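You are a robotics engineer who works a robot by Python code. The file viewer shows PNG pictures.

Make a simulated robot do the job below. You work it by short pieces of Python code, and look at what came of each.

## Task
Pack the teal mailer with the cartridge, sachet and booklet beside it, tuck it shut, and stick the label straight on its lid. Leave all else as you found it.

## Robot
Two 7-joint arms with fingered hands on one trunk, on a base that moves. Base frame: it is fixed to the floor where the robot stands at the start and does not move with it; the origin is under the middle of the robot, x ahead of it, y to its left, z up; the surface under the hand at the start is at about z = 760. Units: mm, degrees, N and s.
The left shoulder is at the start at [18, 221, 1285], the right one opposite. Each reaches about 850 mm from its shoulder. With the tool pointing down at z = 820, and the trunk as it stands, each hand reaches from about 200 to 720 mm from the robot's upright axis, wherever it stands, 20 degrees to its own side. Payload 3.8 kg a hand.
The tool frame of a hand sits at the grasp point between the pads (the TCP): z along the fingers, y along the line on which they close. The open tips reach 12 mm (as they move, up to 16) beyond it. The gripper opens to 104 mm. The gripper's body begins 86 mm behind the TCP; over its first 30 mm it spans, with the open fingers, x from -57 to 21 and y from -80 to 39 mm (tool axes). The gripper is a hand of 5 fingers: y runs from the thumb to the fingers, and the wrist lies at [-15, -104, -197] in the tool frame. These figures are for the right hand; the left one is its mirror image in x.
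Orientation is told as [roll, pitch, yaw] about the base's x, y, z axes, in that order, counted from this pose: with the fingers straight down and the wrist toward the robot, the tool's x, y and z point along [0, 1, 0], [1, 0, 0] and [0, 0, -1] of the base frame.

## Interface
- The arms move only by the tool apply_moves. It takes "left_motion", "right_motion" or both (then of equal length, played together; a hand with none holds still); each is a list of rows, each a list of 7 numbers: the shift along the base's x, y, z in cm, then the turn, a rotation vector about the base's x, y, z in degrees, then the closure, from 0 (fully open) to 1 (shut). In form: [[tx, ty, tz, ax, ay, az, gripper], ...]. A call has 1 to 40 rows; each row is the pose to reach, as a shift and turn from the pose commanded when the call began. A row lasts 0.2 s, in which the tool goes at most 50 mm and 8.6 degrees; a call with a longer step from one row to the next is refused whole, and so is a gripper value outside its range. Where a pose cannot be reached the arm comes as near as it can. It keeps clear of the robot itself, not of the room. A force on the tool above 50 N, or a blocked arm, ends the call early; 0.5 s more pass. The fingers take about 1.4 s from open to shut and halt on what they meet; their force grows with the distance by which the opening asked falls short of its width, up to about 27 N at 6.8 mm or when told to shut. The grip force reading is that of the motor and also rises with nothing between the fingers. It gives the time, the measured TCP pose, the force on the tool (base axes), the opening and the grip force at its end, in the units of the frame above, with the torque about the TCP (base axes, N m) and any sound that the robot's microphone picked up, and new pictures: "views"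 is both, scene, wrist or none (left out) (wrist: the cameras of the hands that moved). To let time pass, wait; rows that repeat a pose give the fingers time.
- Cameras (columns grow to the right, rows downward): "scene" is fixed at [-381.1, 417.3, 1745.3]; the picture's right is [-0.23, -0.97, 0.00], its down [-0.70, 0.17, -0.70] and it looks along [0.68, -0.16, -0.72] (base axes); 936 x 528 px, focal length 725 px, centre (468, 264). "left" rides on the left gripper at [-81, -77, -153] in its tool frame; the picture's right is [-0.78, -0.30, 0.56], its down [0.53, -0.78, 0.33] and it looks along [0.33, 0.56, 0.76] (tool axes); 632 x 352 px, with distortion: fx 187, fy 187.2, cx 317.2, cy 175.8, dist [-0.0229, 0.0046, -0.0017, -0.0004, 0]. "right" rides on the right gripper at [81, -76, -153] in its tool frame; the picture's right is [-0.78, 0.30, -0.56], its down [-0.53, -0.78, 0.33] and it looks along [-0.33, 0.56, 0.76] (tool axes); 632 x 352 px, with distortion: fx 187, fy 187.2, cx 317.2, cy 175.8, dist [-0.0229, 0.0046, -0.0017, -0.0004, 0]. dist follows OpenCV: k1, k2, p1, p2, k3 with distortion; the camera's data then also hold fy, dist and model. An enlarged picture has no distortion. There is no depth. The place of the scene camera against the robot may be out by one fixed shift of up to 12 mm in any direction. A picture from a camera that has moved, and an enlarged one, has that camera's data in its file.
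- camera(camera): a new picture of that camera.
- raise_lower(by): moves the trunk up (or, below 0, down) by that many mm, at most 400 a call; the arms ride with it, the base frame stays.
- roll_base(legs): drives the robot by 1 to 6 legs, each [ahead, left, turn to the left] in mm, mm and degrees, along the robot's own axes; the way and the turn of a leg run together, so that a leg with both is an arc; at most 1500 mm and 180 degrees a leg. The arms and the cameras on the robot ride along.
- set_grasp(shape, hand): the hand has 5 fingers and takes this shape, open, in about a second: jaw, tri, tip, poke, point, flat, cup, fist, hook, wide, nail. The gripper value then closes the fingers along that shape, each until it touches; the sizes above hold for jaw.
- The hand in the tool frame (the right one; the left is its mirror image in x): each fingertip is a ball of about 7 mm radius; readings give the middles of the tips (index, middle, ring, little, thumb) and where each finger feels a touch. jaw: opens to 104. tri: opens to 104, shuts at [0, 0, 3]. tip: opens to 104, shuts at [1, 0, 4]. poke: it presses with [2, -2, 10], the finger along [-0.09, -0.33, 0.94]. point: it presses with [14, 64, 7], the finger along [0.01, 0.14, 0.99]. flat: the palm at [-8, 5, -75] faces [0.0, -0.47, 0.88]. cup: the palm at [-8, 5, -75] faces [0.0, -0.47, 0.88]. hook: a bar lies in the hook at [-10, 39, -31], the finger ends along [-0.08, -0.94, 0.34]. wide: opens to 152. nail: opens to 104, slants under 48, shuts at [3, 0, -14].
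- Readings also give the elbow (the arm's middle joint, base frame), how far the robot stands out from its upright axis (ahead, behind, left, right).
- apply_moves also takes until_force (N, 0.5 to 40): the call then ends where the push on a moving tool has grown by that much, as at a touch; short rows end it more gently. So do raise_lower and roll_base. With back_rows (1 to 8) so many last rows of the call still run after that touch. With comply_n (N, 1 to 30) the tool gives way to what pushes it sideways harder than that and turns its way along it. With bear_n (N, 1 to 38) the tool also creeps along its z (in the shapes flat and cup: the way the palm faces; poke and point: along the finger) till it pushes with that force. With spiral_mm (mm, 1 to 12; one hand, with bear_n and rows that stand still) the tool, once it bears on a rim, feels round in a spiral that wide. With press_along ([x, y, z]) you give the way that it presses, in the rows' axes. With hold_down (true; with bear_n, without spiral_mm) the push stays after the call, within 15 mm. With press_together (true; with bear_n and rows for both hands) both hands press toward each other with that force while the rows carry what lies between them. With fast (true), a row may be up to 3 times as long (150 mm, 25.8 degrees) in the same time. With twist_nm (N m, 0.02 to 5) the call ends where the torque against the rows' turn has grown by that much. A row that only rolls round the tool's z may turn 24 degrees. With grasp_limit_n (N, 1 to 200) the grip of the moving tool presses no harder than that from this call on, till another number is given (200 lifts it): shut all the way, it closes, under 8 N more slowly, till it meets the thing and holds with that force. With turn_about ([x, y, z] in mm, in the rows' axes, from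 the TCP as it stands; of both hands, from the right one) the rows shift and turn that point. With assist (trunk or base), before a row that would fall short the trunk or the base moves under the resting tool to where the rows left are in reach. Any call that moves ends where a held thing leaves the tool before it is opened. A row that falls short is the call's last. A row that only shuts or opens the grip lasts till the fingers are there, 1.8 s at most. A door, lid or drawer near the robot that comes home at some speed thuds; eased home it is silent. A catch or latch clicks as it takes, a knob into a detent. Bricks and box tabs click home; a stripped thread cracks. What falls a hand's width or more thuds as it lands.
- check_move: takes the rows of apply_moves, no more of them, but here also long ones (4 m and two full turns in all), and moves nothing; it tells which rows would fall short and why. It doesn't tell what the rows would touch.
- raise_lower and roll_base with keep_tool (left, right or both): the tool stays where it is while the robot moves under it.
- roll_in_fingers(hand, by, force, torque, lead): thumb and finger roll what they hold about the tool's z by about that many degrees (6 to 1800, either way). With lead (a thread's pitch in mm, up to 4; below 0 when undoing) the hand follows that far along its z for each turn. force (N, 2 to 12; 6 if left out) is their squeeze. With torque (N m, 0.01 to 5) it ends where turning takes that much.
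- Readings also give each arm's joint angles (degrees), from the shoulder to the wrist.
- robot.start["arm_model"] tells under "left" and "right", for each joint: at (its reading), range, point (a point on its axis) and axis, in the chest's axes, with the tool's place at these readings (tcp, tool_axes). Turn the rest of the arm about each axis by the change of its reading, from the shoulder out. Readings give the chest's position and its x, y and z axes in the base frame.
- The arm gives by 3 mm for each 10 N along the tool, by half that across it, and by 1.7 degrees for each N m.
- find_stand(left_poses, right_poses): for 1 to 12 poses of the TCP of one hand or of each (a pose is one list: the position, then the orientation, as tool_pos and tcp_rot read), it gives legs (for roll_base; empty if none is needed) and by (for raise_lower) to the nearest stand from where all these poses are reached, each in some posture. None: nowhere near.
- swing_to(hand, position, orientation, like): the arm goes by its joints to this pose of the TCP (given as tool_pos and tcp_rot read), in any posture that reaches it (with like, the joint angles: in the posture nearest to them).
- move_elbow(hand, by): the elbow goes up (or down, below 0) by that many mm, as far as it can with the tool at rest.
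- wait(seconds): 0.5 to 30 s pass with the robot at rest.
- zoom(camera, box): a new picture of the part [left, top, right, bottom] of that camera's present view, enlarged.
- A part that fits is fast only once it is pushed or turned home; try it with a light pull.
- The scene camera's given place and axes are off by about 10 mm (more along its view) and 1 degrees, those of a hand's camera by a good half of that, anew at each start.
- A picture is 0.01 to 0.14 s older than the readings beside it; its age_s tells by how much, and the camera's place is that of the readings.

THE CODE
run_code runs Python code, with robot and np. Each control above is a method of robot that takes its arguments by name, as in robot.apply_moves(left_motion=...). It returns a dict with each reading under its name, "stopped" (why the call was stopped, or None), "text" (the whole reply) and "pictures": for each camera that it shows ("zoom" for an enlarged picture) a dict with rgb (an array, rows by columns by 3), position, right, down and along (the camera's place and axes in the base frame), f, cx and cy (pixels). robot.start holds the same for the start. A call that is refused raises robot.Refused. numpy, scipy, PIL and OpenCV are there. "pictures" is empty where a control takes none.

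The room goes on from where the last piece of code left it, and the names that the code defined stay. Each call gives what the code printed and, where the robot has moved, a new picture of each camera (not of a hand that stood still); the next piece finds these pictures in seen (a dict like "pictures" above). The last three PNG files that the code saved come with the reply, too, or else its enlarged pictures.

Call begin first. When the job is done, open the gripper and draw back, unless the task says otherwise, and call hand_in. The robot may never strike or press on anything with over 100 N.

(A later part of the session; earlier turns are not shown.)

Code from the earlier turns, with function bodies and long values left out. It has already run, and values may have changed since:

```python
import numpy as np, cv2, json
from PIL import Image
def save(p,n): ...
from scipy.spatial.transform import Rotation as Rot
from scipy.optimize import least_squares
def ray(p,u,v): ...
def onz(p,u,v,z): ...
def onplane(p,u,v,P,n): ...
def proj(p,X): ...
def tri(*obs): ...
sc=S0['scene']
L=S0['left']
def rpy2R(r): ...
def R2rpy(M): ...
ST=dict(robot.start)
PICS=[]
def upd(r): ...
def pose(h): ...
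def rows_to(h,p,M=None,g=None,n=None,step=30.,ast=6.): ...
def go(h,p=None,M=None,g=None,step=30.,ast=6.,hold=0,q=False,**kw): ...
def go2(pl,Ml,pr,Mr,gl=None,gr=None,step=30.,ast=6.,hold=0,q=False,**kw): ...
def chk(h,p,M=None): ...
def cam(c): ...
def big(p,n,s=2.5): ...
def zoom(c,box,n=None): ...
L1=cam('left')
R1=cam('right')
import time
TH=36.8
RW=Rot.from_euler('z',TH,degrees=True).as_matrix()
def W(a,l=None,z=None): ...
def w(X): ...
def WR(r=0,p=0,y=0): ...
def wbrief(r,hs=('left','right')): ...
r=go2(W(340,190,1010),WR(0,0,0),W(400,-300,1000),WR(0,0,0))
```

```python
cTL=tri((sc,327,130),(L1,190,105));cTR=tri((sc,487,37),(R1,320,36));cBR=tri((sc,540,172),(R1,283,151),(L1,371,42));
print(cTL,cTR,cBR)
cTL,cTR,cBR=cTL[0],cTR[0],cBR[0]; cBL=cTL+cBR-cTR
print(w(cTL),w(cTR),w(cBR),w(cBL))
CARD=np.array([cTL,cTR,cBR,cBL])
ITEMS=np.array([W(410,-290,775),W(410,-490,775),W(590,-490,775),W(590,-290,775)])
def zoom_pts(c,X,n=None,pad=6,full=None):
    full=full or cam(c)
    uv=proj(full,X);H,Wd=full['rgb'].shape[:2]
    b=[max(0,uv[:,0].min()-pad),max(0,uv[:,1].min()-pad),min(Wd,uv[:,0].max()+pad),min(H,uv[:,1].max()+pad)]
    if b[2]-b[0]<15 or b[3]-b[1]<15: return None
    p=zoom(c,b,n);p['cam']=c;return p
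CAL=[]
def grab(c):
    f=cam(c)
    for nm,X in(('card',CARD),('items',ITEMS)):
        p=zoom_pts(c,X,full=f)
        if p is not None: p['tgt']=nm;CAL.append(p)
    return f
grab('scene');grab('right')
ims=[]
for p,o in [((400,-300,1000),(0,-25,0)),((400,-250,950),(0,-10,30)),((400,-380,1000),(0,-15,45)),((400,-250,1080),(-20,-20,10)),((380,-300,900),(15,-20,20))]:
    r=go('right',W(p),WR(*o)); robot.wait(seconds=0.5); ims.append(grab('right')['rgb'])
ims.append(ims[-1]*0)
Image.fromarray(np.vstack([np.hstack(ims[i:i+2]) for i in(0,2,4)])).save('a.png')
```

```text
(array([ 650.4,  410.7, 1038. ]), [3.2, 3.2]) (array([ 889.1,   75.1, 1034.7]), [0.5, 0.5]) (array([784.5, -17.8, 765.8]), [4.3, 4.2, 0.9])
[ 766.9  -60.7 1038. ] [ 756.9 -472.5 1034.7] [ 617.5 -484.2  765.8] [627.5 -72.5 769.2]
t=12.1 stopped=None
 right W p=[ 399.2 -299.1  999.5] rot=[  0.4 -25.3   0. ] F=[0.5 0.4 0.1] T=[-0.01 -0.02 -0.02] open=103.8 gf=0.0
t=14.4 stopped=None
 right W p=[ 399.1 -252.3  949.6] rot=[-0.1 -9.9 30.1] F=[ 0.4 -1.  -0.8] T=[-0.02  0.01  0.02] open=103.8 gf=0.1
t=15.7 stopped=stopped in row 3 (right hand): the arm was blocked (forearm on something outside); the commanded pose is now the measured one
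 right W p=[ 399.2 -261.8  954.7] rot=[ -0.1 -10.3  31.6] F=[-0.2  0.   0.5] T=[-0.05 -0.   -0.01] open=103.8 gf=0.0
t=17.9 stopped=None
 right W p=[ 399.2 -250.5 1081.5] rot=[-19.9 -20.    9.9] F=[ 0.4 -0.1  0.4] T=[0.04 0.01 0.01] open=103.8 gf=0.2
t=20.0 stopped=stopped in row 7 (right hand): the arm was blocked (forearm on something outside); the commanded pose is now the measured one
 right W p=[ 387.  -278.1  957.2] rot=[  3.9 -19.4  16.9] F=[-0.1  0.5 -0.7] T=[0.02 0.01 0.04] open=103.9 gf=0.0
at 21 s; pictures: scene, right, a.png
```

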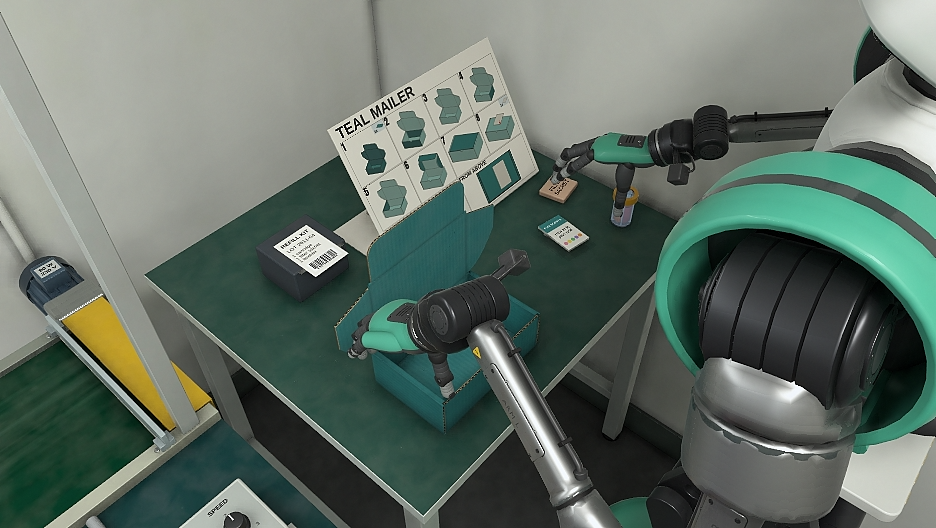

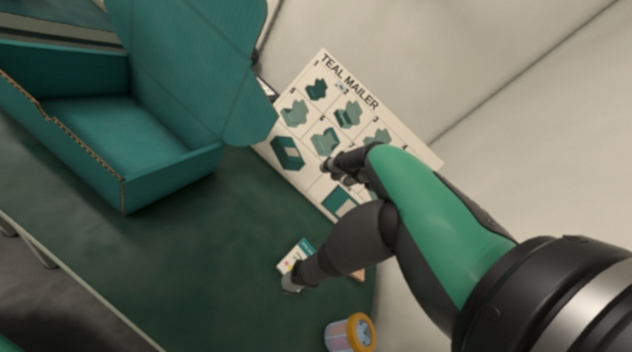

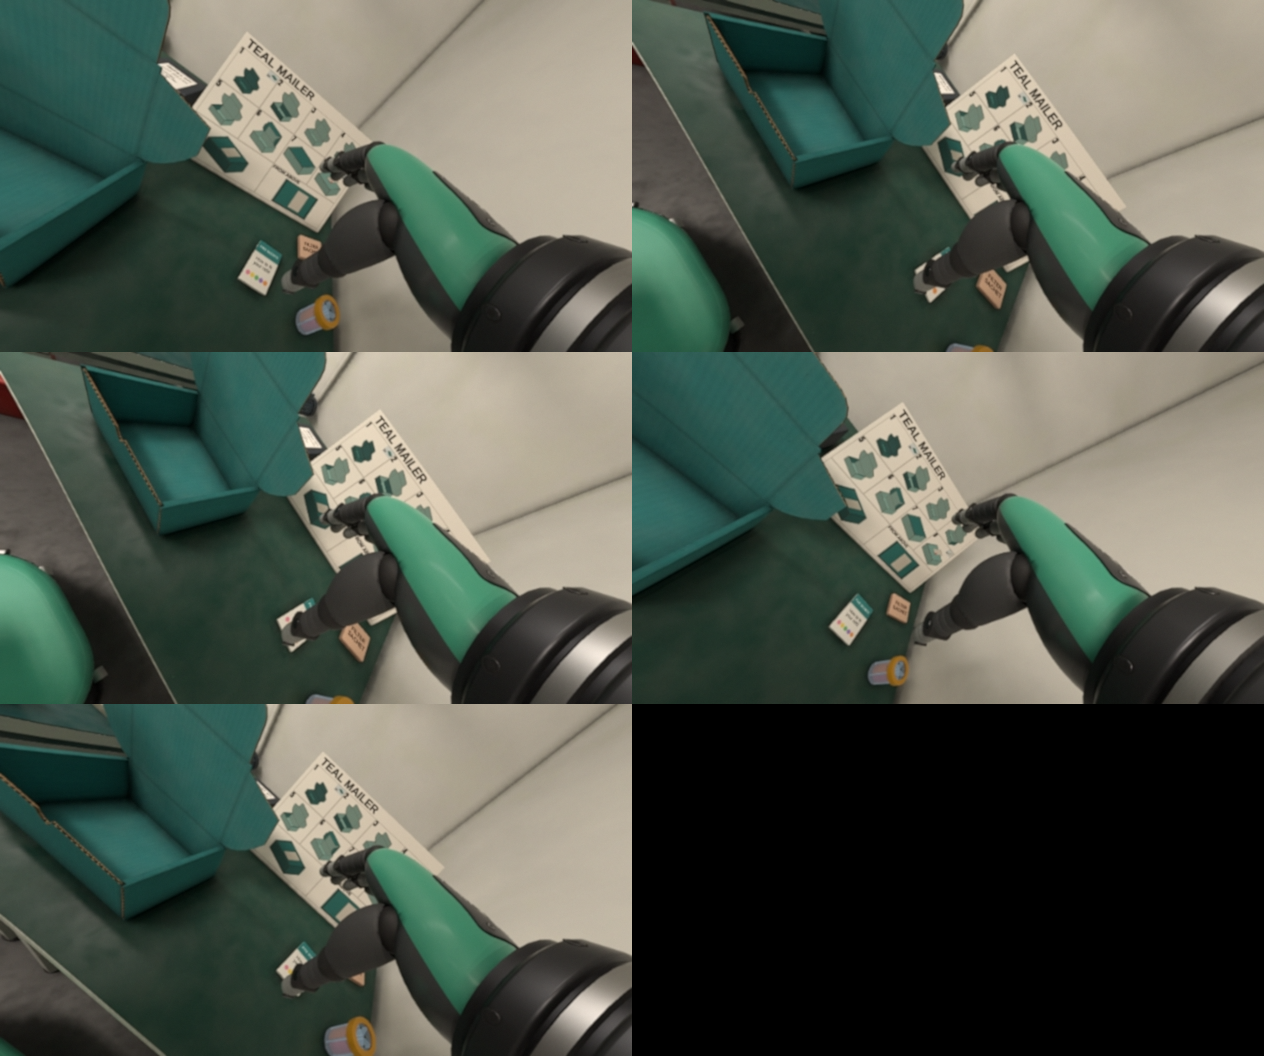

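```python
r=upd(robot.wait(seconds=0.5));print(r['text'])
print('elbow W',w(r['right_elbow']),w(r['left_elbow']))
print('table right edge',w(onz(L1,550,2,760)),w(onz(L1,400,24,760)),w(onz(sc,600,182,760)),w(onz(sc,670,215,760)))
print('skirting (floor line)',w(onz(L1,490,161,0)),w(onz(L1,625,188,0)),w(onz(sc,650,450,0)))
print('skirting (top)',w(onz(L1,490,150,80)),w(onz(L1,625,174,80)))
print('back edge',w(onz(sc,145,275,760)),w(onz(sc,335,157,760)))
```

```text
time: 21.0
left_tool_pos: [159.3, 358.5, 1009.1]
left_tcp_rot: [0.1, 0.0, 36.8]
left_wrist_force: [0.1, 0.2, 0.0]
left_mean force: [0.02, -0.08, 0.15]
left_torque: [-0.01, -0.02, -0.01]
left_opening: 103.8
left_grip_force: 0.0
left_shape: jaw
left_fingertips: [[-5.2, 58.5, 3.2], [11.1, 58.4, 3.6], [28.5, 60.4, 0.0], [42.7, 57.5, -18.6], [0.4, -58.6, 1.3]]
left_joint angles: [-13.7, 21.7, -4.8, 130.6, 9.8, -77.4, 18.0]
left_elbow: [-228.6, 199.3, 1107.2]
right_tool_pos: [476.6, 9.2, 957.4]
right_tcp_rot: [3.7, -19.4, 53.7]
right_wrist_force: [0.1, -0.6, 0.1]
right_mean force: [0.0, -0.07, 0.21]
right_torque: [0.03, 0.0, -0.03]
right_opening: 103.9
right_grip_force: 0.0
right_shape: jaw
right_fingertips: [[5.7, 58.0, 3.3], [-10.4, 59.1, 3.7], [-28.3, 58.7, -0.4], [-43.2, 57.6, -19.4], [-0.4, -58.6, 1.8]]
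right_joint angles: [-16.4, 54.3, -15.0, 113.1, 27.7, -21.9, 23.7]
right_elbow: [252.2, -415.0, 1203.1]
trunk travel left (down, up): [-447.0, 10.0]
robot x, y, heading: [-12.8, -44.9, 36.8]
stands out: [496.0, 377.0, 393.0, 533.0]
chest position: [-37.1, -63.3, 1376.9]
chest axes: [[0.8012, 0.5984, -0.0006], [-0.5984, 0.8012, -0.0004], [0.0003, 0.0007, 1.0]]
stops so far: 2
elbow W [ -46.7 -483.4 1203.1] [ -63.7  296.5 1107.2]
table right edge [ 264.6 -513.7  760. ] [ 554. -541.  760.] [ 498.2 -543.1  760. ] [ 332.  -544.7  760. ]
skirting (floor line) [ 260.4 -524.6    0. ] [-123.4 -520.7    0. ] [ 209.5 -521.1    0. ]
skirting (top) [ 275.6 -542.8   80. ] [ -87.6 -535.8   80. ]
back edge [1004.4  232.4  760. ] [ 996.6 -241.7  760. ]
at 21 s; pictures: scene
```

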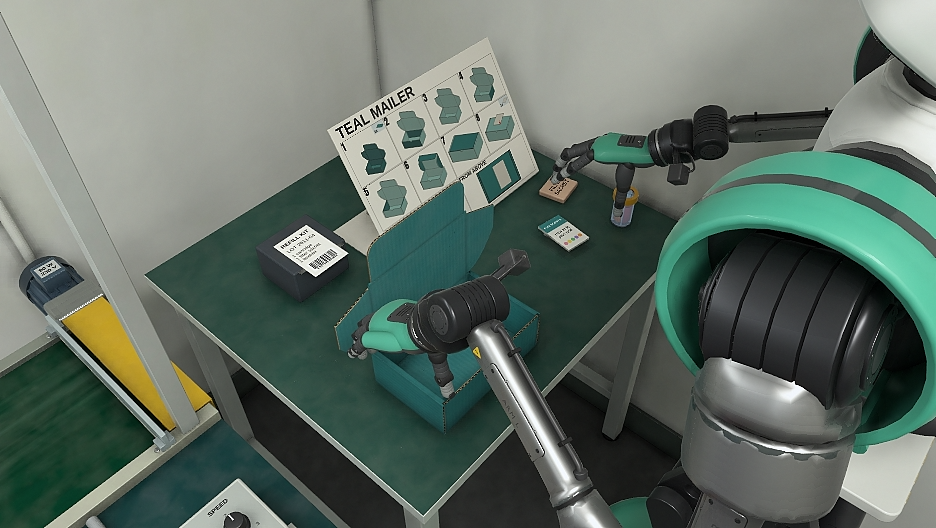

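```python
def wbrief(r,hs=('left','right')):
    s='t=%.1f stopped=%s out=%s'%(r['time'],r['stopped'],ST['stands out'])
    for h in hs:
        p,M=pose(h)
        s+='\n %s W p=%s rot=%s F=%s T=%s open=%s gf=%s elb=%s'%(h,w(p),R2rpy(RW.T@M),w(ST[h+'_wrist_force']),np.array2string(w(ST[h+'_torque']),precision=2),ST[h+'_opening'],ST[h+'_grip_force'],w(ST[h+'_elbow']).round())
    for k in r:
        if 'sound' in k or 'touch' in k or 'hear' in k: s+='\n %s: %s'%(k,r[k])
    print(s)
    if r['stopped'] and 'blocked' in r['stopped']: raise RuntimeError(r['stopped'])
brief=wbrief
r=upd(robot.move_elbow(hand='right',by=-60));brief(r)
print(robot.check_move(right_motion=rows_to('right',W(400,-280,1000),WR(0,0,0))))
Lp=cam('left');big(Lp,'a.png')
```

```text
t=22.1 stopped=None out=[496.0, 377.0, 393.0, 456.0]
 left W p=[ 342.2  191.6 1009.2] rot=[ 0.1  0.  -0. ] F=[0.8 1.1 0.1] T=[ 0.01  0.01 -0.01] open=103.8 gf=0.0 elb=[ -64.  295. 1107.]
 right W p=[ 387.  -278.4  957.3] rot=[  3.9 -19.4  17. ] F=[-0.1  0.6  0.4] T=[-0.01 -0.    0.01] open=103.9 gf=0.1 elb=[ -83. -417. 1141.]
{'stopped': None, 'text': 'every row is in reach\nright fingertips at the last pose, as now bent (base frame): [[532.0, 54.0, 997.0], [543.0, 41.0, 996.0], [553.0, 27.0, 1000.0], [560.0, 14.0, 1019.0], [442.0, -21.0, 998.0]]', 'every row is in reach': '', 'right fingertips at the last pose, as now bent (base frame)': [[532.0, 54.0, 997.0], [543.0, 41.0, 996.0], [553.0, 27.0, 1000.0], [560.0, 14.0, 1019.0], [442.0, -21.0, 998.0]], 'pictures': {}}
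at 22 s; pictures: scene, a.png
```

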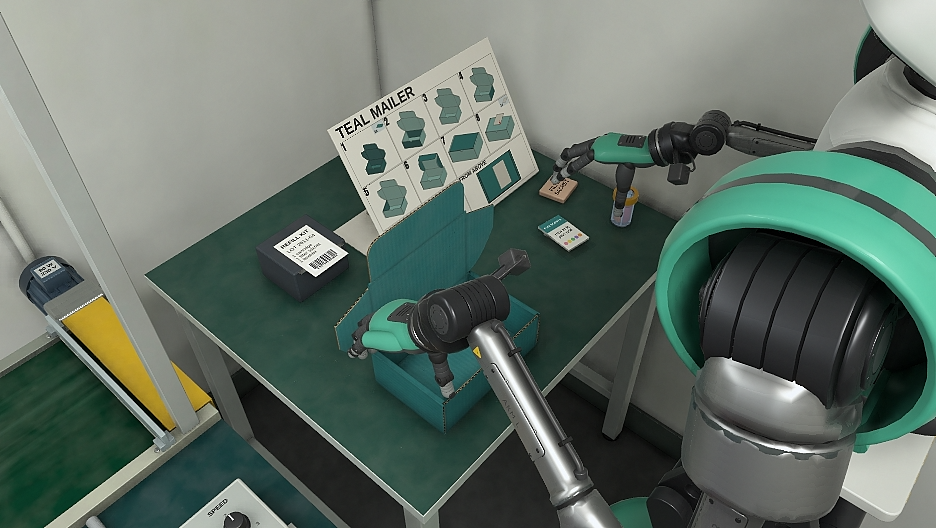

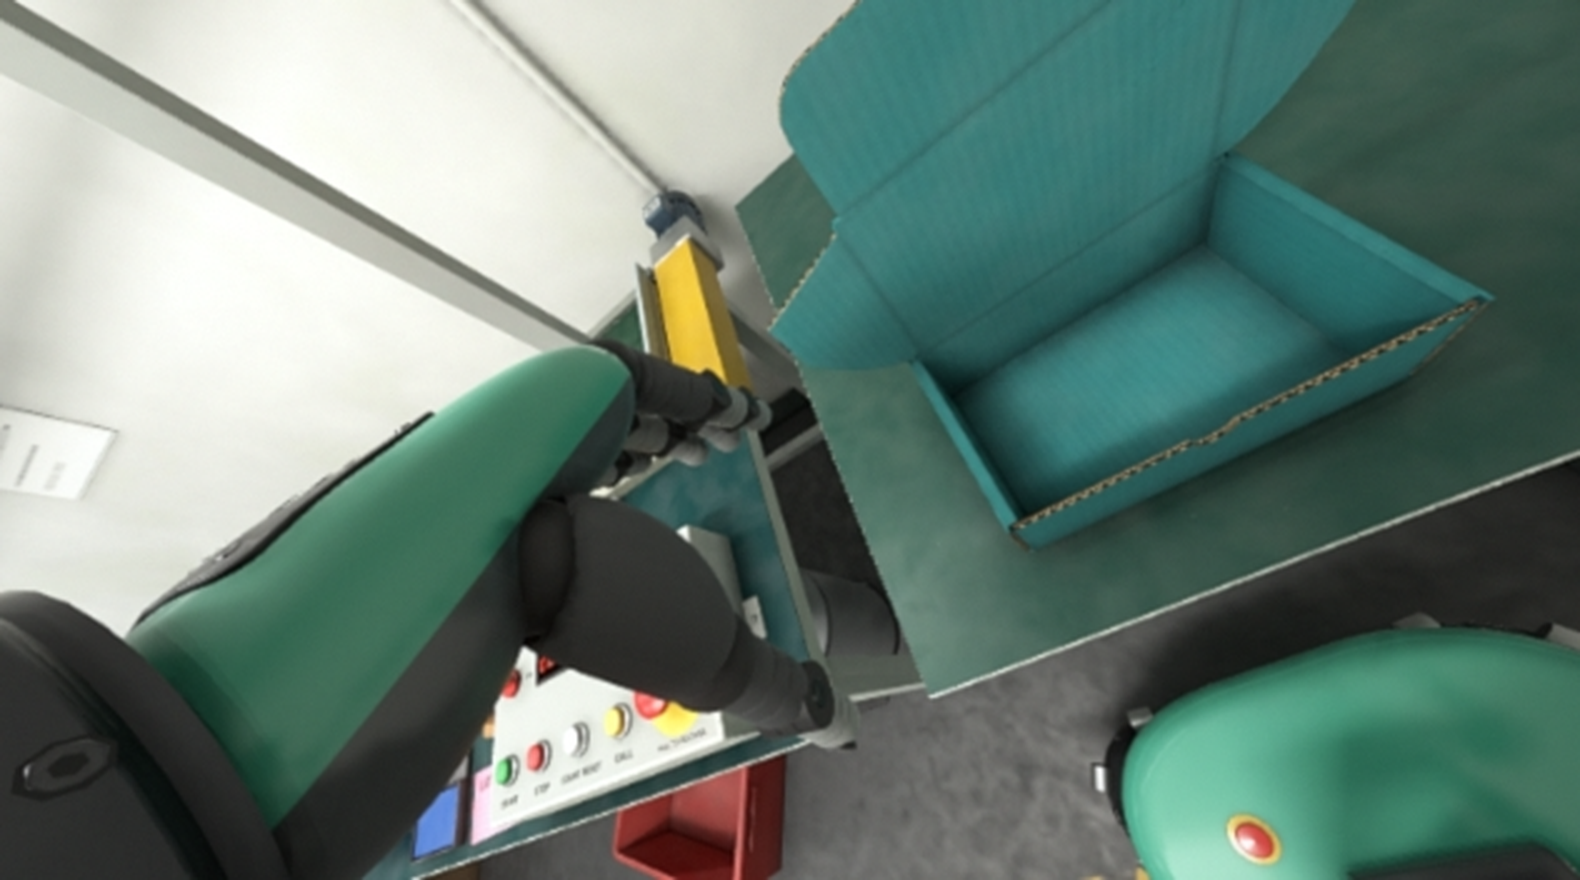

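```python
r=upd(robot.roll_base(legs=[[0,55,0]],keep_tool='both'));brief(r);print(w(r['robot x, y, heading'][:2]+[0]),r['robot x, y, heading'])
def elbow_guard():
    for i in range(3):
        if w(ST['right_elbow'])[1]<-425:
            upd(robot.move_elbow(hand='right',by=-30)); print('  elbow lowered',w(ST['right_elbow']))
        else: break
    if w(ST['right_elbow'])[1]<-445: raise RuntimeError('elbow near wall')
def sgo(h,p=None,M=None,g=None,seg=70.,aseg=14.,step=25.,ast=5.,**kw):
    p0,M0=pose(h)
    if p is None:p=p0
    if M is None:M=M0
    p=np.array(p,float);rv=Rot.from_matrix(M@M0.T).as_rotvec(degrees=True)
    c=robot.check_move(**{h+'_motion':rows_to(h,p,M,step=40,ast=8)})['text']
    if 'every row' not in c: raise RuntimeError(c)
    n=int(max(1,np.ceil(np.linalg.norm(p-p0)/seg),np.ceil(np.linalg.norm(rv)/aseg)))
    for i in range(1,n+1):
        r=go(h,p0+(p-p0)*i/n,Rot.from_rotvec(rv*i/n,degrees=True).as_matrix()@M0,g,step=step,ast=ast,q=True,**kw)
        if r['stopped']: brief(r,(h,)); raise RuntimeError(r['stopped'])
        if h=='right': elbow_guard()
    brief(r,(h,)); return r
sgo('right',W(400,-300,1000),WR(0,0,-25));robot.wait(seconds=.5);f=grab('right')
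```

```text
t=24.1 stopped=None out=[497.0, 377.0, 361.0, 494.0]
 left W p=[ 341.4  189.9 1008.4] rot=[0.2 0.  0.1] F=[-0.8  0.1  0.1] T=[0.01 0.   0.  ] open=103.8 gf=0.1 elb=[ -49.  323. 1098.]
 right W p=[ 386.4 -281.7  957.3] rot=[  3.9 -19.4  16.9] F=[-0.6  0.6  0.1] T=[-0.01  0.02 -0.02] open=103.9 gf=0.1 elb=[ -81. -397. 1173.]
[-34.2  26.6   0. ] [-43.3, 0.8, 36.5]
t=28.2 stopped=None out=[505.0, 377.0, 362.0, 397.0]
 right W p=[ 400.4 -299.6  997.9] rot=[  0.1   0.2 -25.4] F=[0.4 0.6 0.3] T=[-0.02 -0.01  0.01] open=103.9 gf=0.0 elb=[ -14. -292. 1100.]
at 29 s; pictures: scene, right, 065_zoom.png, 066_zoom.png
```

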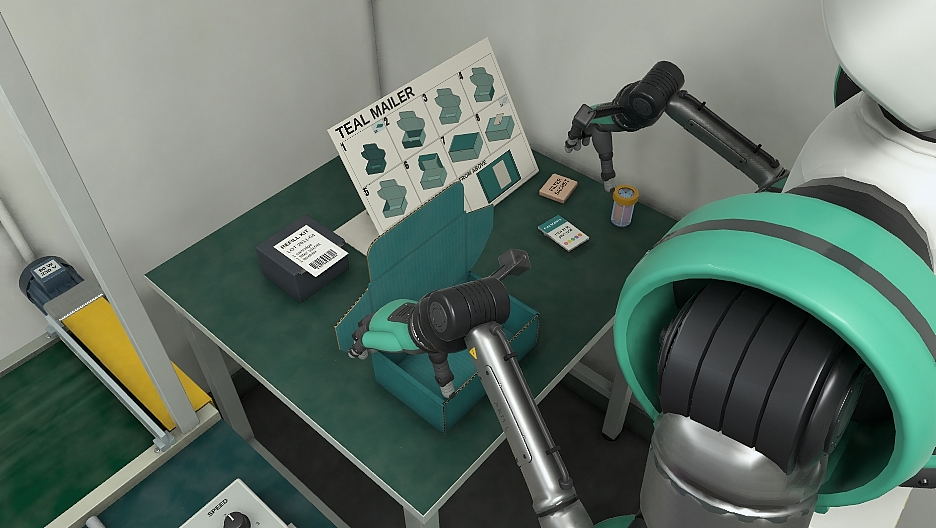

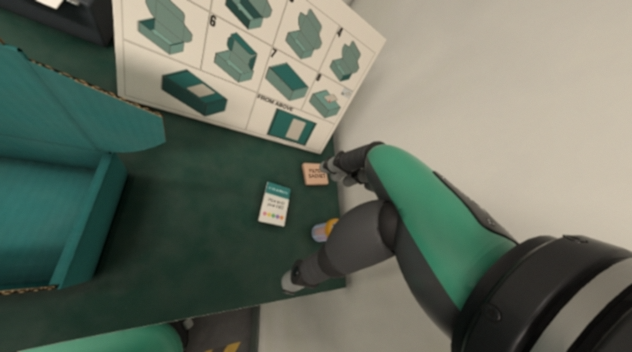

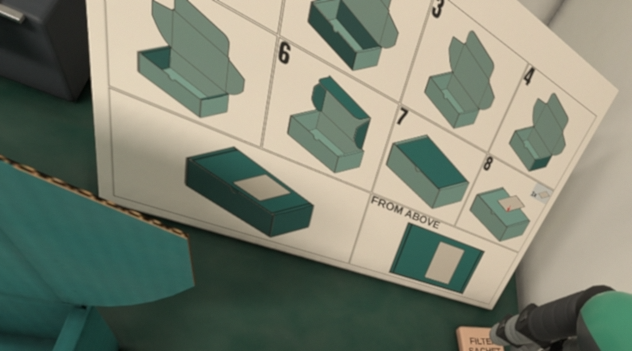

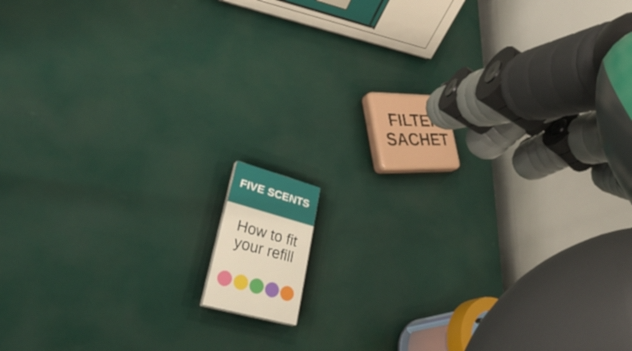

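```python
ims=[]
for p,o in [((450,-330,900),(0,0,-35)),((420,-380,950),(-10,-15,-30))]:
    sgo('right',W(p),WR(*o)); robot.wait(seconds=0.5); ims.append(grab('right')['rgb'])
for p,o in [((340,20,1000),(0,0,-20)),((320,-70,950),(0,-15,-35)),((320,-70,1020),(-15,-25,-20)),((330,-70,940),(0,0,-55))]:
    sgo('left',W(p),WR(*o)); robot.wait(seconds=0.5); ims.append(grab('left')['rgb'])
Image.fromarray(np.vstack([np.hstack(ims[i:i+2]) for i in(0,2,4)])).save('a.png')
```

```text
t=30.9 stopped=None out=[548.0, 377.0, 362.0, 435.0]
 right W p=[ 447.9 -333.   901.5] rot=[ -0.1  -0.3 -34.9] F=[-0.2 -0.7  0.4] T=[-0.03  0.04 -0.01] open=103.9 gf=0.0 elb=[  26. -272. 1098.]
t=33.1 stopped=None out=[520.0, 377.0, 362.0, 474.0]
 right W p=[ 418.8 -380.2  949.3] rot=[ -9.7 -15.2 -30.4] F=[-0.  -0.9  0. ] T=[-0.   -0.04  0.02] open=103.9 gf=0.0 elb=[ -33. -290. 1101.]
t=36.7 stopped=None out=[521.0, 377.0, 359.0, 474.0]
 left W p=[341.8  20.5 998.1] rot=[ -0.2   0.4 -20.1] F=[ 0.6 -0.2 -0.4] T=[ 0.   -0.03  0.01] open=103.8 gf=0.0 elb=[  30.  291. 1093.]
t=39.3 stopped=None out=[521.0, 377.0, 359.0, 474.0]
 left W p=[319.8 -70.4 949.2] rot=[  0.  -15.  -35.4] F=[ 0.5  0.  -0.1] T=[ 0.02 -0.03 -0.02] open=103.8 gf=0.1 elb=[   6.  292. 1090.]
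t=41.7 stopped=None out=[521.0, 377.0, 359.0, 474.0]
 left W p=[ 317.9  -68.2 1021.4] rot=[-15.2 -24.9 -20.1] F=[-0.5  1.2  0.3] T=[-0.01 -0.   -0.02] open=103.8 gf=0.0 elb=[ -40.  291. 1092.]
t=46.4 stopped=None out=[520.0, 377.0, 359.0, 474.0]
 left W p=[329.4 -69.6 940.6] rot=[ -0.1  -0.3 -54.8] F=[-0.3 -0.4 -0.1] T=[ 0.02 -0.    0.  ] open=103.8 gf=0.1 elb=[  96.  297. 1120.]
at 47 s; pictures: scene, right, left, a.png
```

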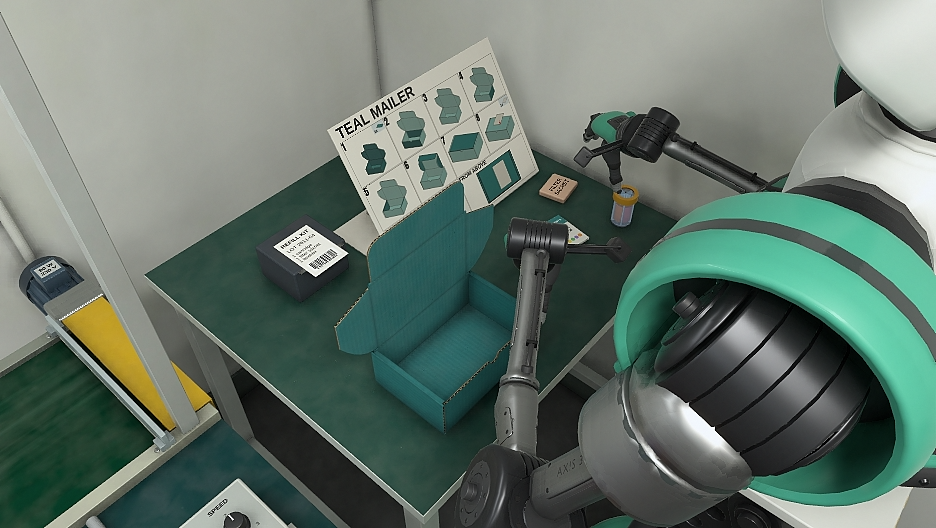

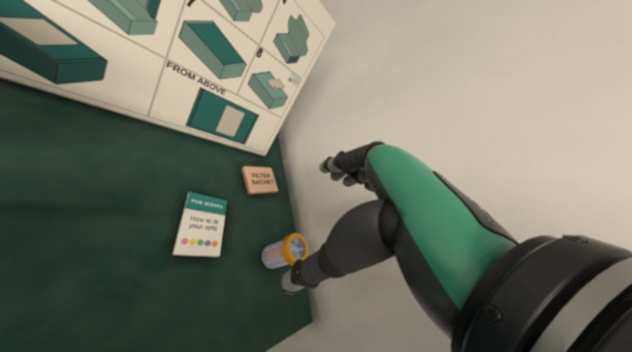

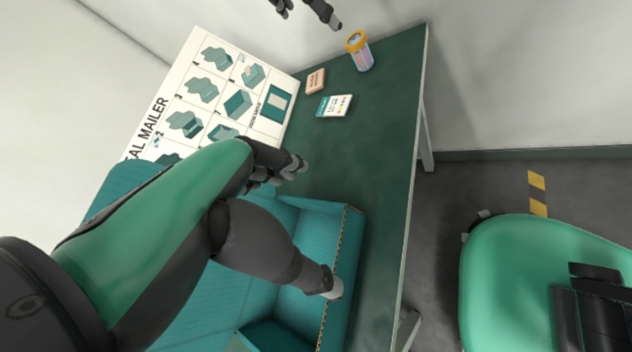

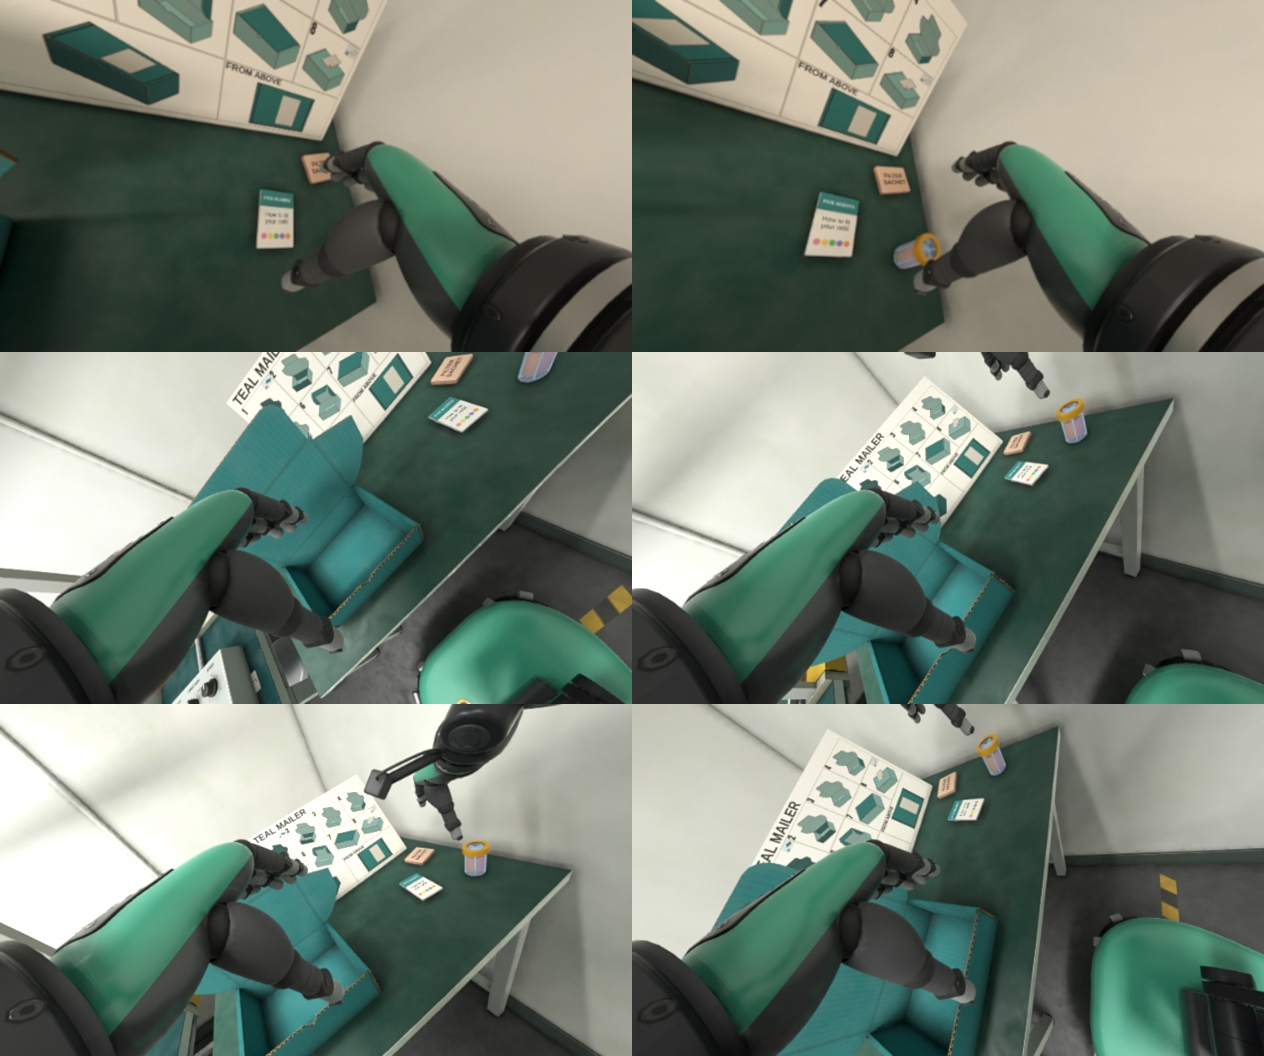

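```python
def rectify(p,O,ex,ey,wd,ht,res):
    xs,ys=np.meshgrid(np.arange(int(wd/res))*res,np.arange(int(ht/res))*res)
    X=O+xs[...,None]*ex+ys[...,None]*ey
    uv=proj(p,X.reshape(-1,3)).reshape(*xs.shape,2).astype(np.float32)
    return cv2.remap(p['rgb'],uv[...,0],uv[...,1],cv2.INTER_CUBIC)
ex=(cTR-cTL);ex/=np.linalg.norm(ex);ey=cBR-cTR;ey-=ex*(ey@ex);ey/=np.linalg.norm(ey)
PL={'card':(cTL-20*ex-20*ey,ex,ey,460,350,0.5),'items':(W(610,-270,777),W(0,-1,0),W(-1,0,0),240,220,0.25)}
OBS=[];PTS=[]
for tg,(O,e1,e2,wd,ht,res) in PL.items():
    idx=[i for i,p in enumerate(CAL) if p['tgt']==tg]
    rect={i:cv2.GaussianBlur(cv2.cvtColor(rectify(CAL[i],O,e1,e2,wd,ht,res),cv2.COLOR_RGB2GRAY),(0,0),1.5) for i in idx}
    ref=idx[0]
    m=np.zeros_like(rect[ref])
    if tg=='card': m[50:560,60:840]=1
    else: m[:]=(cv2.erode((rect[ref]>90).astype(np.uint8),np.ones((9,9)))|0); m=cv2.erode(cv2.morphologyEx(m,cv2.MORPH_CLOSE,np.ones((25,25))),np.ones((25,25))); m[600:,640:]=0
    fs=cv2.goodFeaturesToTrack(rect[ref],70 if tg=='card' else 16,0.03,30,mask=m).reshape(-1,2).astype(int)
    h=30;s=40 if tg=='card' else 70
    for fx,fy in fs:
        T=rect[ref][fy-h:fy+h+1,fx-h:fx+h+1]; ob=[]
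        for i in idx:
            I=cv2.copyMakeBorder(rect[i],200,200,200,200,cv2.BORDER_CONSTANT)[200+fy-h-s:200+fy+h+s+1,200+fx-h-s:200+fx+h+s+1]
            c=cv2.matchTemplate(I,T,cv2.TM_CCOEFF_NORMED);_,mx,_,(x,y)=cv2.minMaxLoc(c)
            if mx>0.9 and 0<x<2*s and 0<y<2*s:
                dx=0.5*(c[y,x-1]-c[y,x+1])/(c[y,x-1]-2*mx+c[y,x+1]);dy=0.5*(c[y-1,x]-c[y+1,x])/(c[y-1,x]-2*mx+c[y+1,x])
                X=O+e1*res*(fx+x+dx-s)+e2*res*(fy+y+dy-s); ob.append((i,proj(CAL[i],X)[0]))
        if len(ob)>=4:
            PTS.append(O+e1*res*fx+e2*res*fy); OBS+=[(len(PTS)-1,i,uv) for i,uv in ob]
    print(tg,len(PTS),len(OBS))
    Image.fromarray(np.hstack([rect[i] for i in idx[:2]])).save(tg+'.png')
from collections import Counter
print(Counter((i,CAL[i]['cam'],CAL[i]['tgt']) for _,i,_ in OBS))
CN=['scene','left','right']
def fix(p,d):
    q=dict(p);A=np.stack([p['right'],p['down'],p['along']],1);u,_,vt=np.linalg.svd(A);A=u@vt
    q['position']=np.array(p['position'])+A@d[:3];B=A@Rot.from_rotvec(d[3:6],degrees=True).as_matrix()
    q['right'],q['down'],q['along']=B.T;return q
byim={}
for k,i,uv in OBS: byim.setdefault(i,[]).append((k,uv))
byim={i:(np.array([k for k,_ in v]),np.array([uv for _,uv in v])) for i,v in byim.items()}
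NI=len(CAL)
def resid(x):
    D=x[:18].reshape(3,6);E=x[18:18+6*NI].reshape(-1,6);P=x[18+6*NI:].reshape(-1,3);out=[]
    for i,(ks,uv) in byim.items():
        q=fix(CAL[i],D[CN.index(CAL[i]['cam'])]+E[i]);dist=np.linalg.norm(P[ks]-q['position'],axis=1)[:,None]
        out.append(((proj(q,P[ks])-uv)/q['f']*dist/0.4).ravel())
    out.append((D/np.array([[10,10,15,1,1,1],[5,5,7,.6,.6,.6],[5,5,7,.6,.6,.6]])).ravel())
    sg=np.array([[.01]*3+[.001]*3 if p['cam']=='scene' else [.4]*3+[.08]*3 for p in CAL])
    out.append((E/sg).ravel())
    return np.concatenate(out)
x0=np.concatenate([np.zeros(18+6*NI),np.array(PTS).ravel()])
t=time.time();sol=least_squares(resid,x0,loss='soft_l1',x_scale='jac',max_nfev=40);print(time.time()-t)
DC=dict(zip(CN,sol.x[:18].reshape(3,6)))
with np.printoptions(precision=2):
    print(DC);print(np.median(abs(sol.fun)),np.median(abs(resid(x0))))
    cov=np.linalg.inv(sol.jac.T@sol.jac);print(np.sqrt(np.diag(cov))[:18].reshape(3,6))
    print(w(sol.x[18+6*NI:].reshape(-1,3))[-14:])
    print(sol.x[18:18+6*NI].reshape(-1,6))
```

```text
card 61 557
items 77 706
Counter({(0, 'scene', 'card'): 61, (10, 'right', 'card'): 56, (4, 'right', 'card'): 51, (24, 'left', 'card'): 49, (22, 'left', 'card'): 47, (26, 'left', 'card'): 45, (12, 'right', 'card'): 40, (2, 'right', 'card'): 40, (6, 'right', 'card'): 36, (8, 'right', 'card'): 35, (20, 'left', 'card'): 31, (14, 'right', 'card'): 31, (18, 'right', 'card'): 19, (16, 'right', 'card'): 16, (1, 'scene', 'items'): 16, (19, 'right', 'items'): 16, (21, 'left', 'items'): 16, (23, 'left', 'items'): 16, (25, 'left', 'items'): 16, (27, 'left', 'items'): 16, (15, 'right', 'items'): 13, (3, 'right', 'items'): 11, (5, 'right', 'items'): 11, (17, 'right', 'items'): 10, (9, 'right', 'items'): 4, (11, 'right', 'items'):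 2, (7, 'right', 'items'): 2})
113.88026165962219
{'scene': array([ 1.87,  0.67, -4.99,  0.  , -0.11,  0.17]), 'left': array([ 1.8 , -1.49,  7.07,  0.13,  0.13, -0.52]), 'right': array([ 2.49, -1.23, -1.04,  0.07,  0.06,  0.09])}
0.21402302338078177 6.718314116194305
[[3.57 3.34 5.44 0.15 0.15 0.15]
 [1.07 1.31 1.75 0.15 0.13 0.15]
 [1.13 1.   1.29 0.15 0.14 0.13]]
[[ 451.95 -351.01  780.75]
 [ 456.49 -362.44  780.83]
 [ 464.5  -348.37  780.69]
 [ 455.14 -327.29  780.82]
 [ 465.74 -338.58  780.75]
 [ 461.98 -357.3   780.75]
 [ 554.74 -478.96  776.81]
 [ 559.33 -452.69  776.81]
 [ 541.11 -438.76  776.84]
 [ 556.44 -434.51  776.9 ]
 [ 560.47 -461.3   776.91]
 [ 534.65 -433.62  776.7 ]
 [ 556.92 -468.03  776.92]
 [ 543.71 -457.91  776.74]]
[[ 0.   -0.    0.    0.    0.    0.  ]
 [-0.    0.   -0.   -0.   -0.   -0.  ]
 [-0.28  0.07 -2.    0.07 -0.1  -0.06]
 [-0.18  0.18 -0.16 -0.07 -0.03  0.  ]
 [ 0.22 -0.3   0.2   0.34  0.08  0.07]
 [ 0.08 -0.81  0.16  0.09  0.17  0.06]
 [-0.04 -2.45  0.91  0.34 -0.05 -0.27]
 [-0.12 -0.24  0.15  0.5  -0.04  0.01]
 [-0.11 -1.21  0.59  0.43 -0.07 -0.34]
 [-0.16 -0.23  0.14  0.36 -0.06  0.01]
 [ 0.78 -0.38 -2.25  0.13  0.36  0.14]
 [ 0.24  0.04  0.04 -0.01  0.31 -0.04]
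 [-0.36 -0.85  0.28  0.37 -0.1  -0.08]
 [ 0.   -0.    0.    0.   -0.   -0.  ]
 [ 0.03  0.35 -1.36 -0.26 -0.09  0.09]
 [ 0.07  0.32  0.08 -0.3   0.   -0.02]
 [ 0.03  0.58 -0.65 -0.14 -0.05  0.16]
 [ 0.32  0.39  0.29 -0.2   0.03 -0.04]
 [ 2.2   0.12 -0.74 -0.05  0.02  0.27]
 [ 0.82  0.34  0.83 -0.1   0.32 -0.06]
 [-0.25  0.67 -0.38 -0.18 -0.03 -0.17]
 [-0.69  2.07  0.18  0.09 -0.17  0.14]
 [-0.01 -1.14  1.59  0.15  0.03 -0.11]
 [-0.06 -1.2   0.05  0.14  0.02  0.  ]
 [ 0.38 -0.42  0.68  0.3   0.12 -0.01]
 [ 0.15 -1.05  0.08  0.27  0.19 -0.  ]
 [ 0.38  0.21  0.17 -0.05  0.41 -0.11]
 [ 0.77  0.05 -0.03 -0.06  0.38 -0.02]]
at 47 s; pictures: card.png, items.png
```

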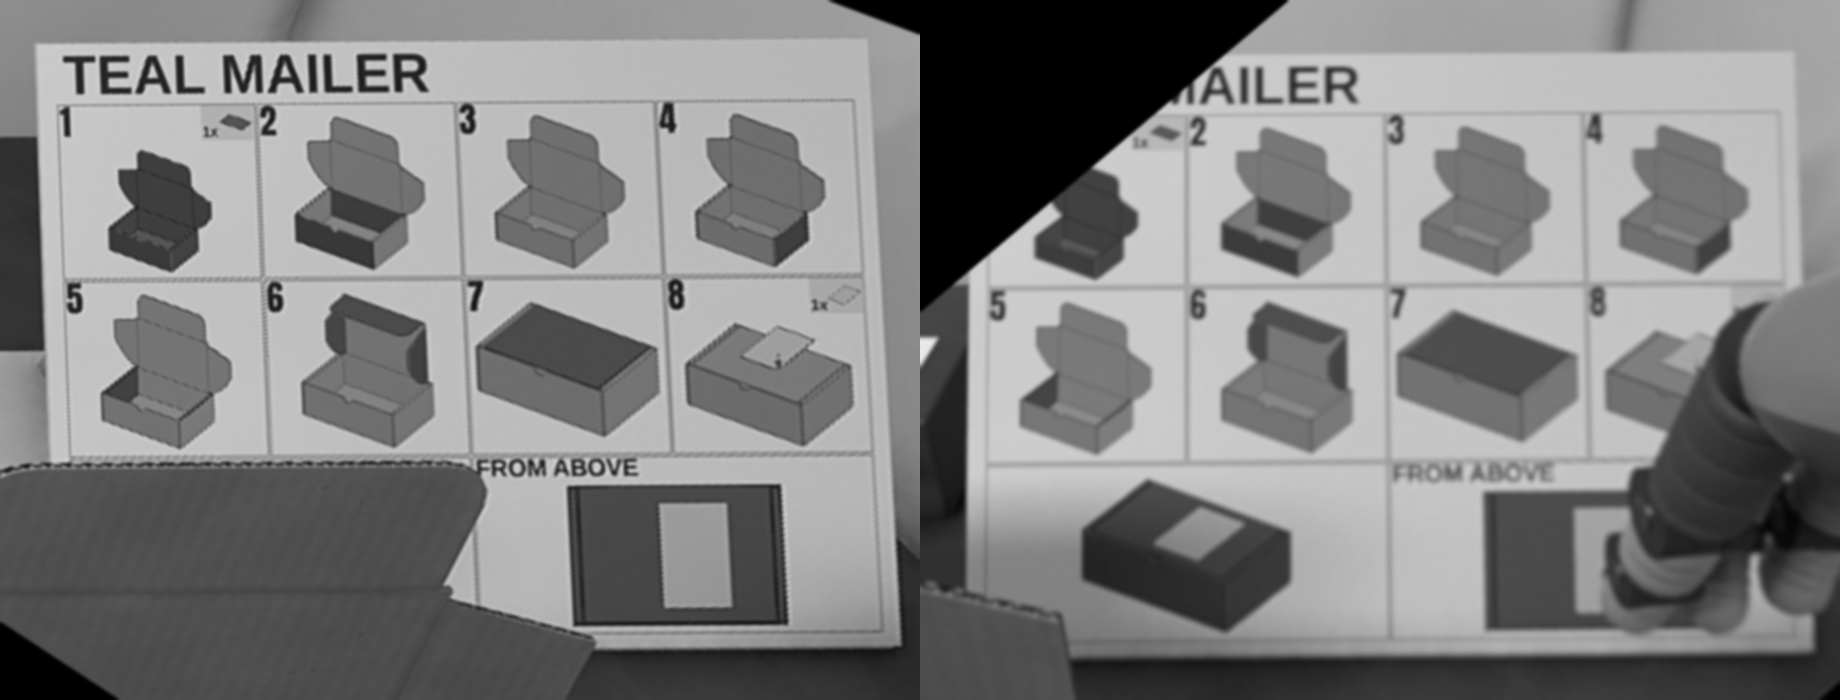

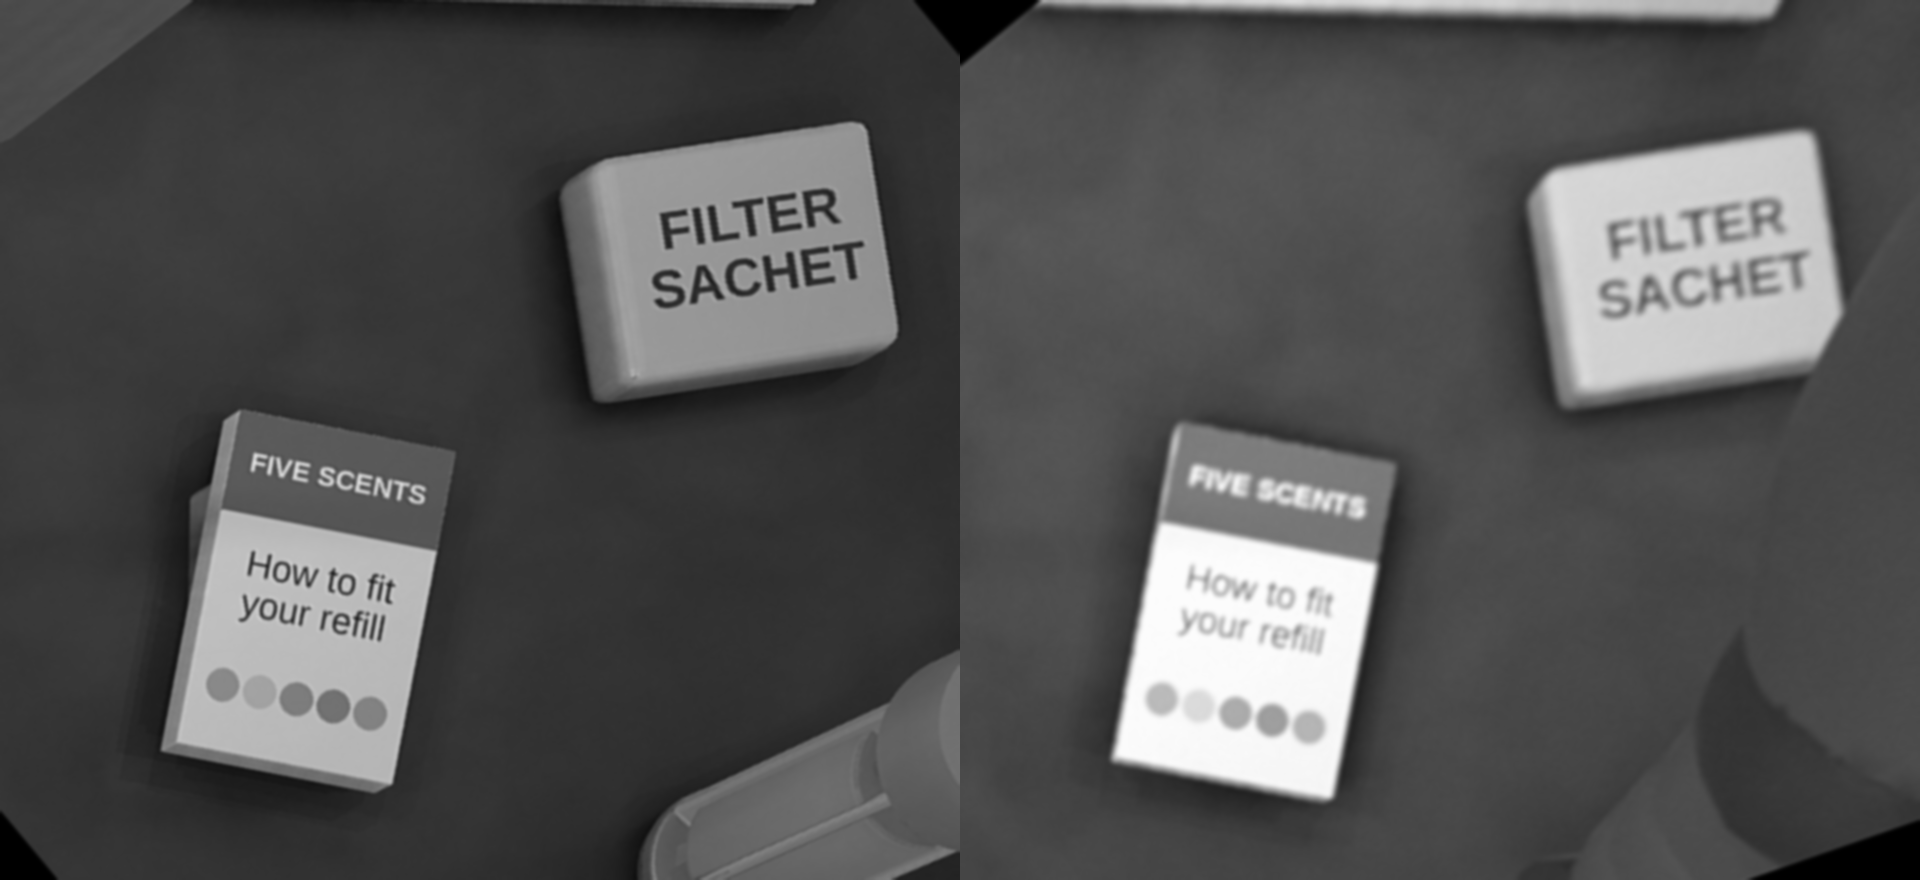

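```python
def cam(c):
    p=fix(robot.camera(camera=c)['pictures'][c],DC[c]);p['cam']=c
    if c!='scene': p['tcp']=pose(c)
    PICS.append(p); return p
def zoom(c,box,n=None):
    p=fix(robot.zoom(camera=c,box=[int(b) for b in box])['pictures']['zoom'],DC[c]);p['cam']=c
    if c!='scene': p['tcp']=pose(c)
    if n: save(p,n)
    return p
def cyl(c,r,z0,z1):
    return np.array([W(c[0]+r*np.cos(t),c[1]+r*np.sin(t),z) for t in np.linspace(0,6.28,12) for z in(z0,z1)])
CT=cyl((408,-478),40,750,860)
zs=zoom_pts('scene',CT);zl=zoom_pts('left',CT);zr=zoom_pts('right',CT)
print(zs['rgb'].shape,zl['rgb'].shape,zr['rgb'].shape)
save(zs,'a.png');big(zl,'b.png',2);big(zr,'c.png',2)
BX=np.array([W(a,l,z) for a in(340,510) for l in(-110,150) for z in(755,870)])
BV=[zoom_pts('left',BX)]
```

```text
(528, 936, 3) (351, 632, 3) (351, 632, 3)
at 47 s; pictures: a.png, b.png, c.png
```

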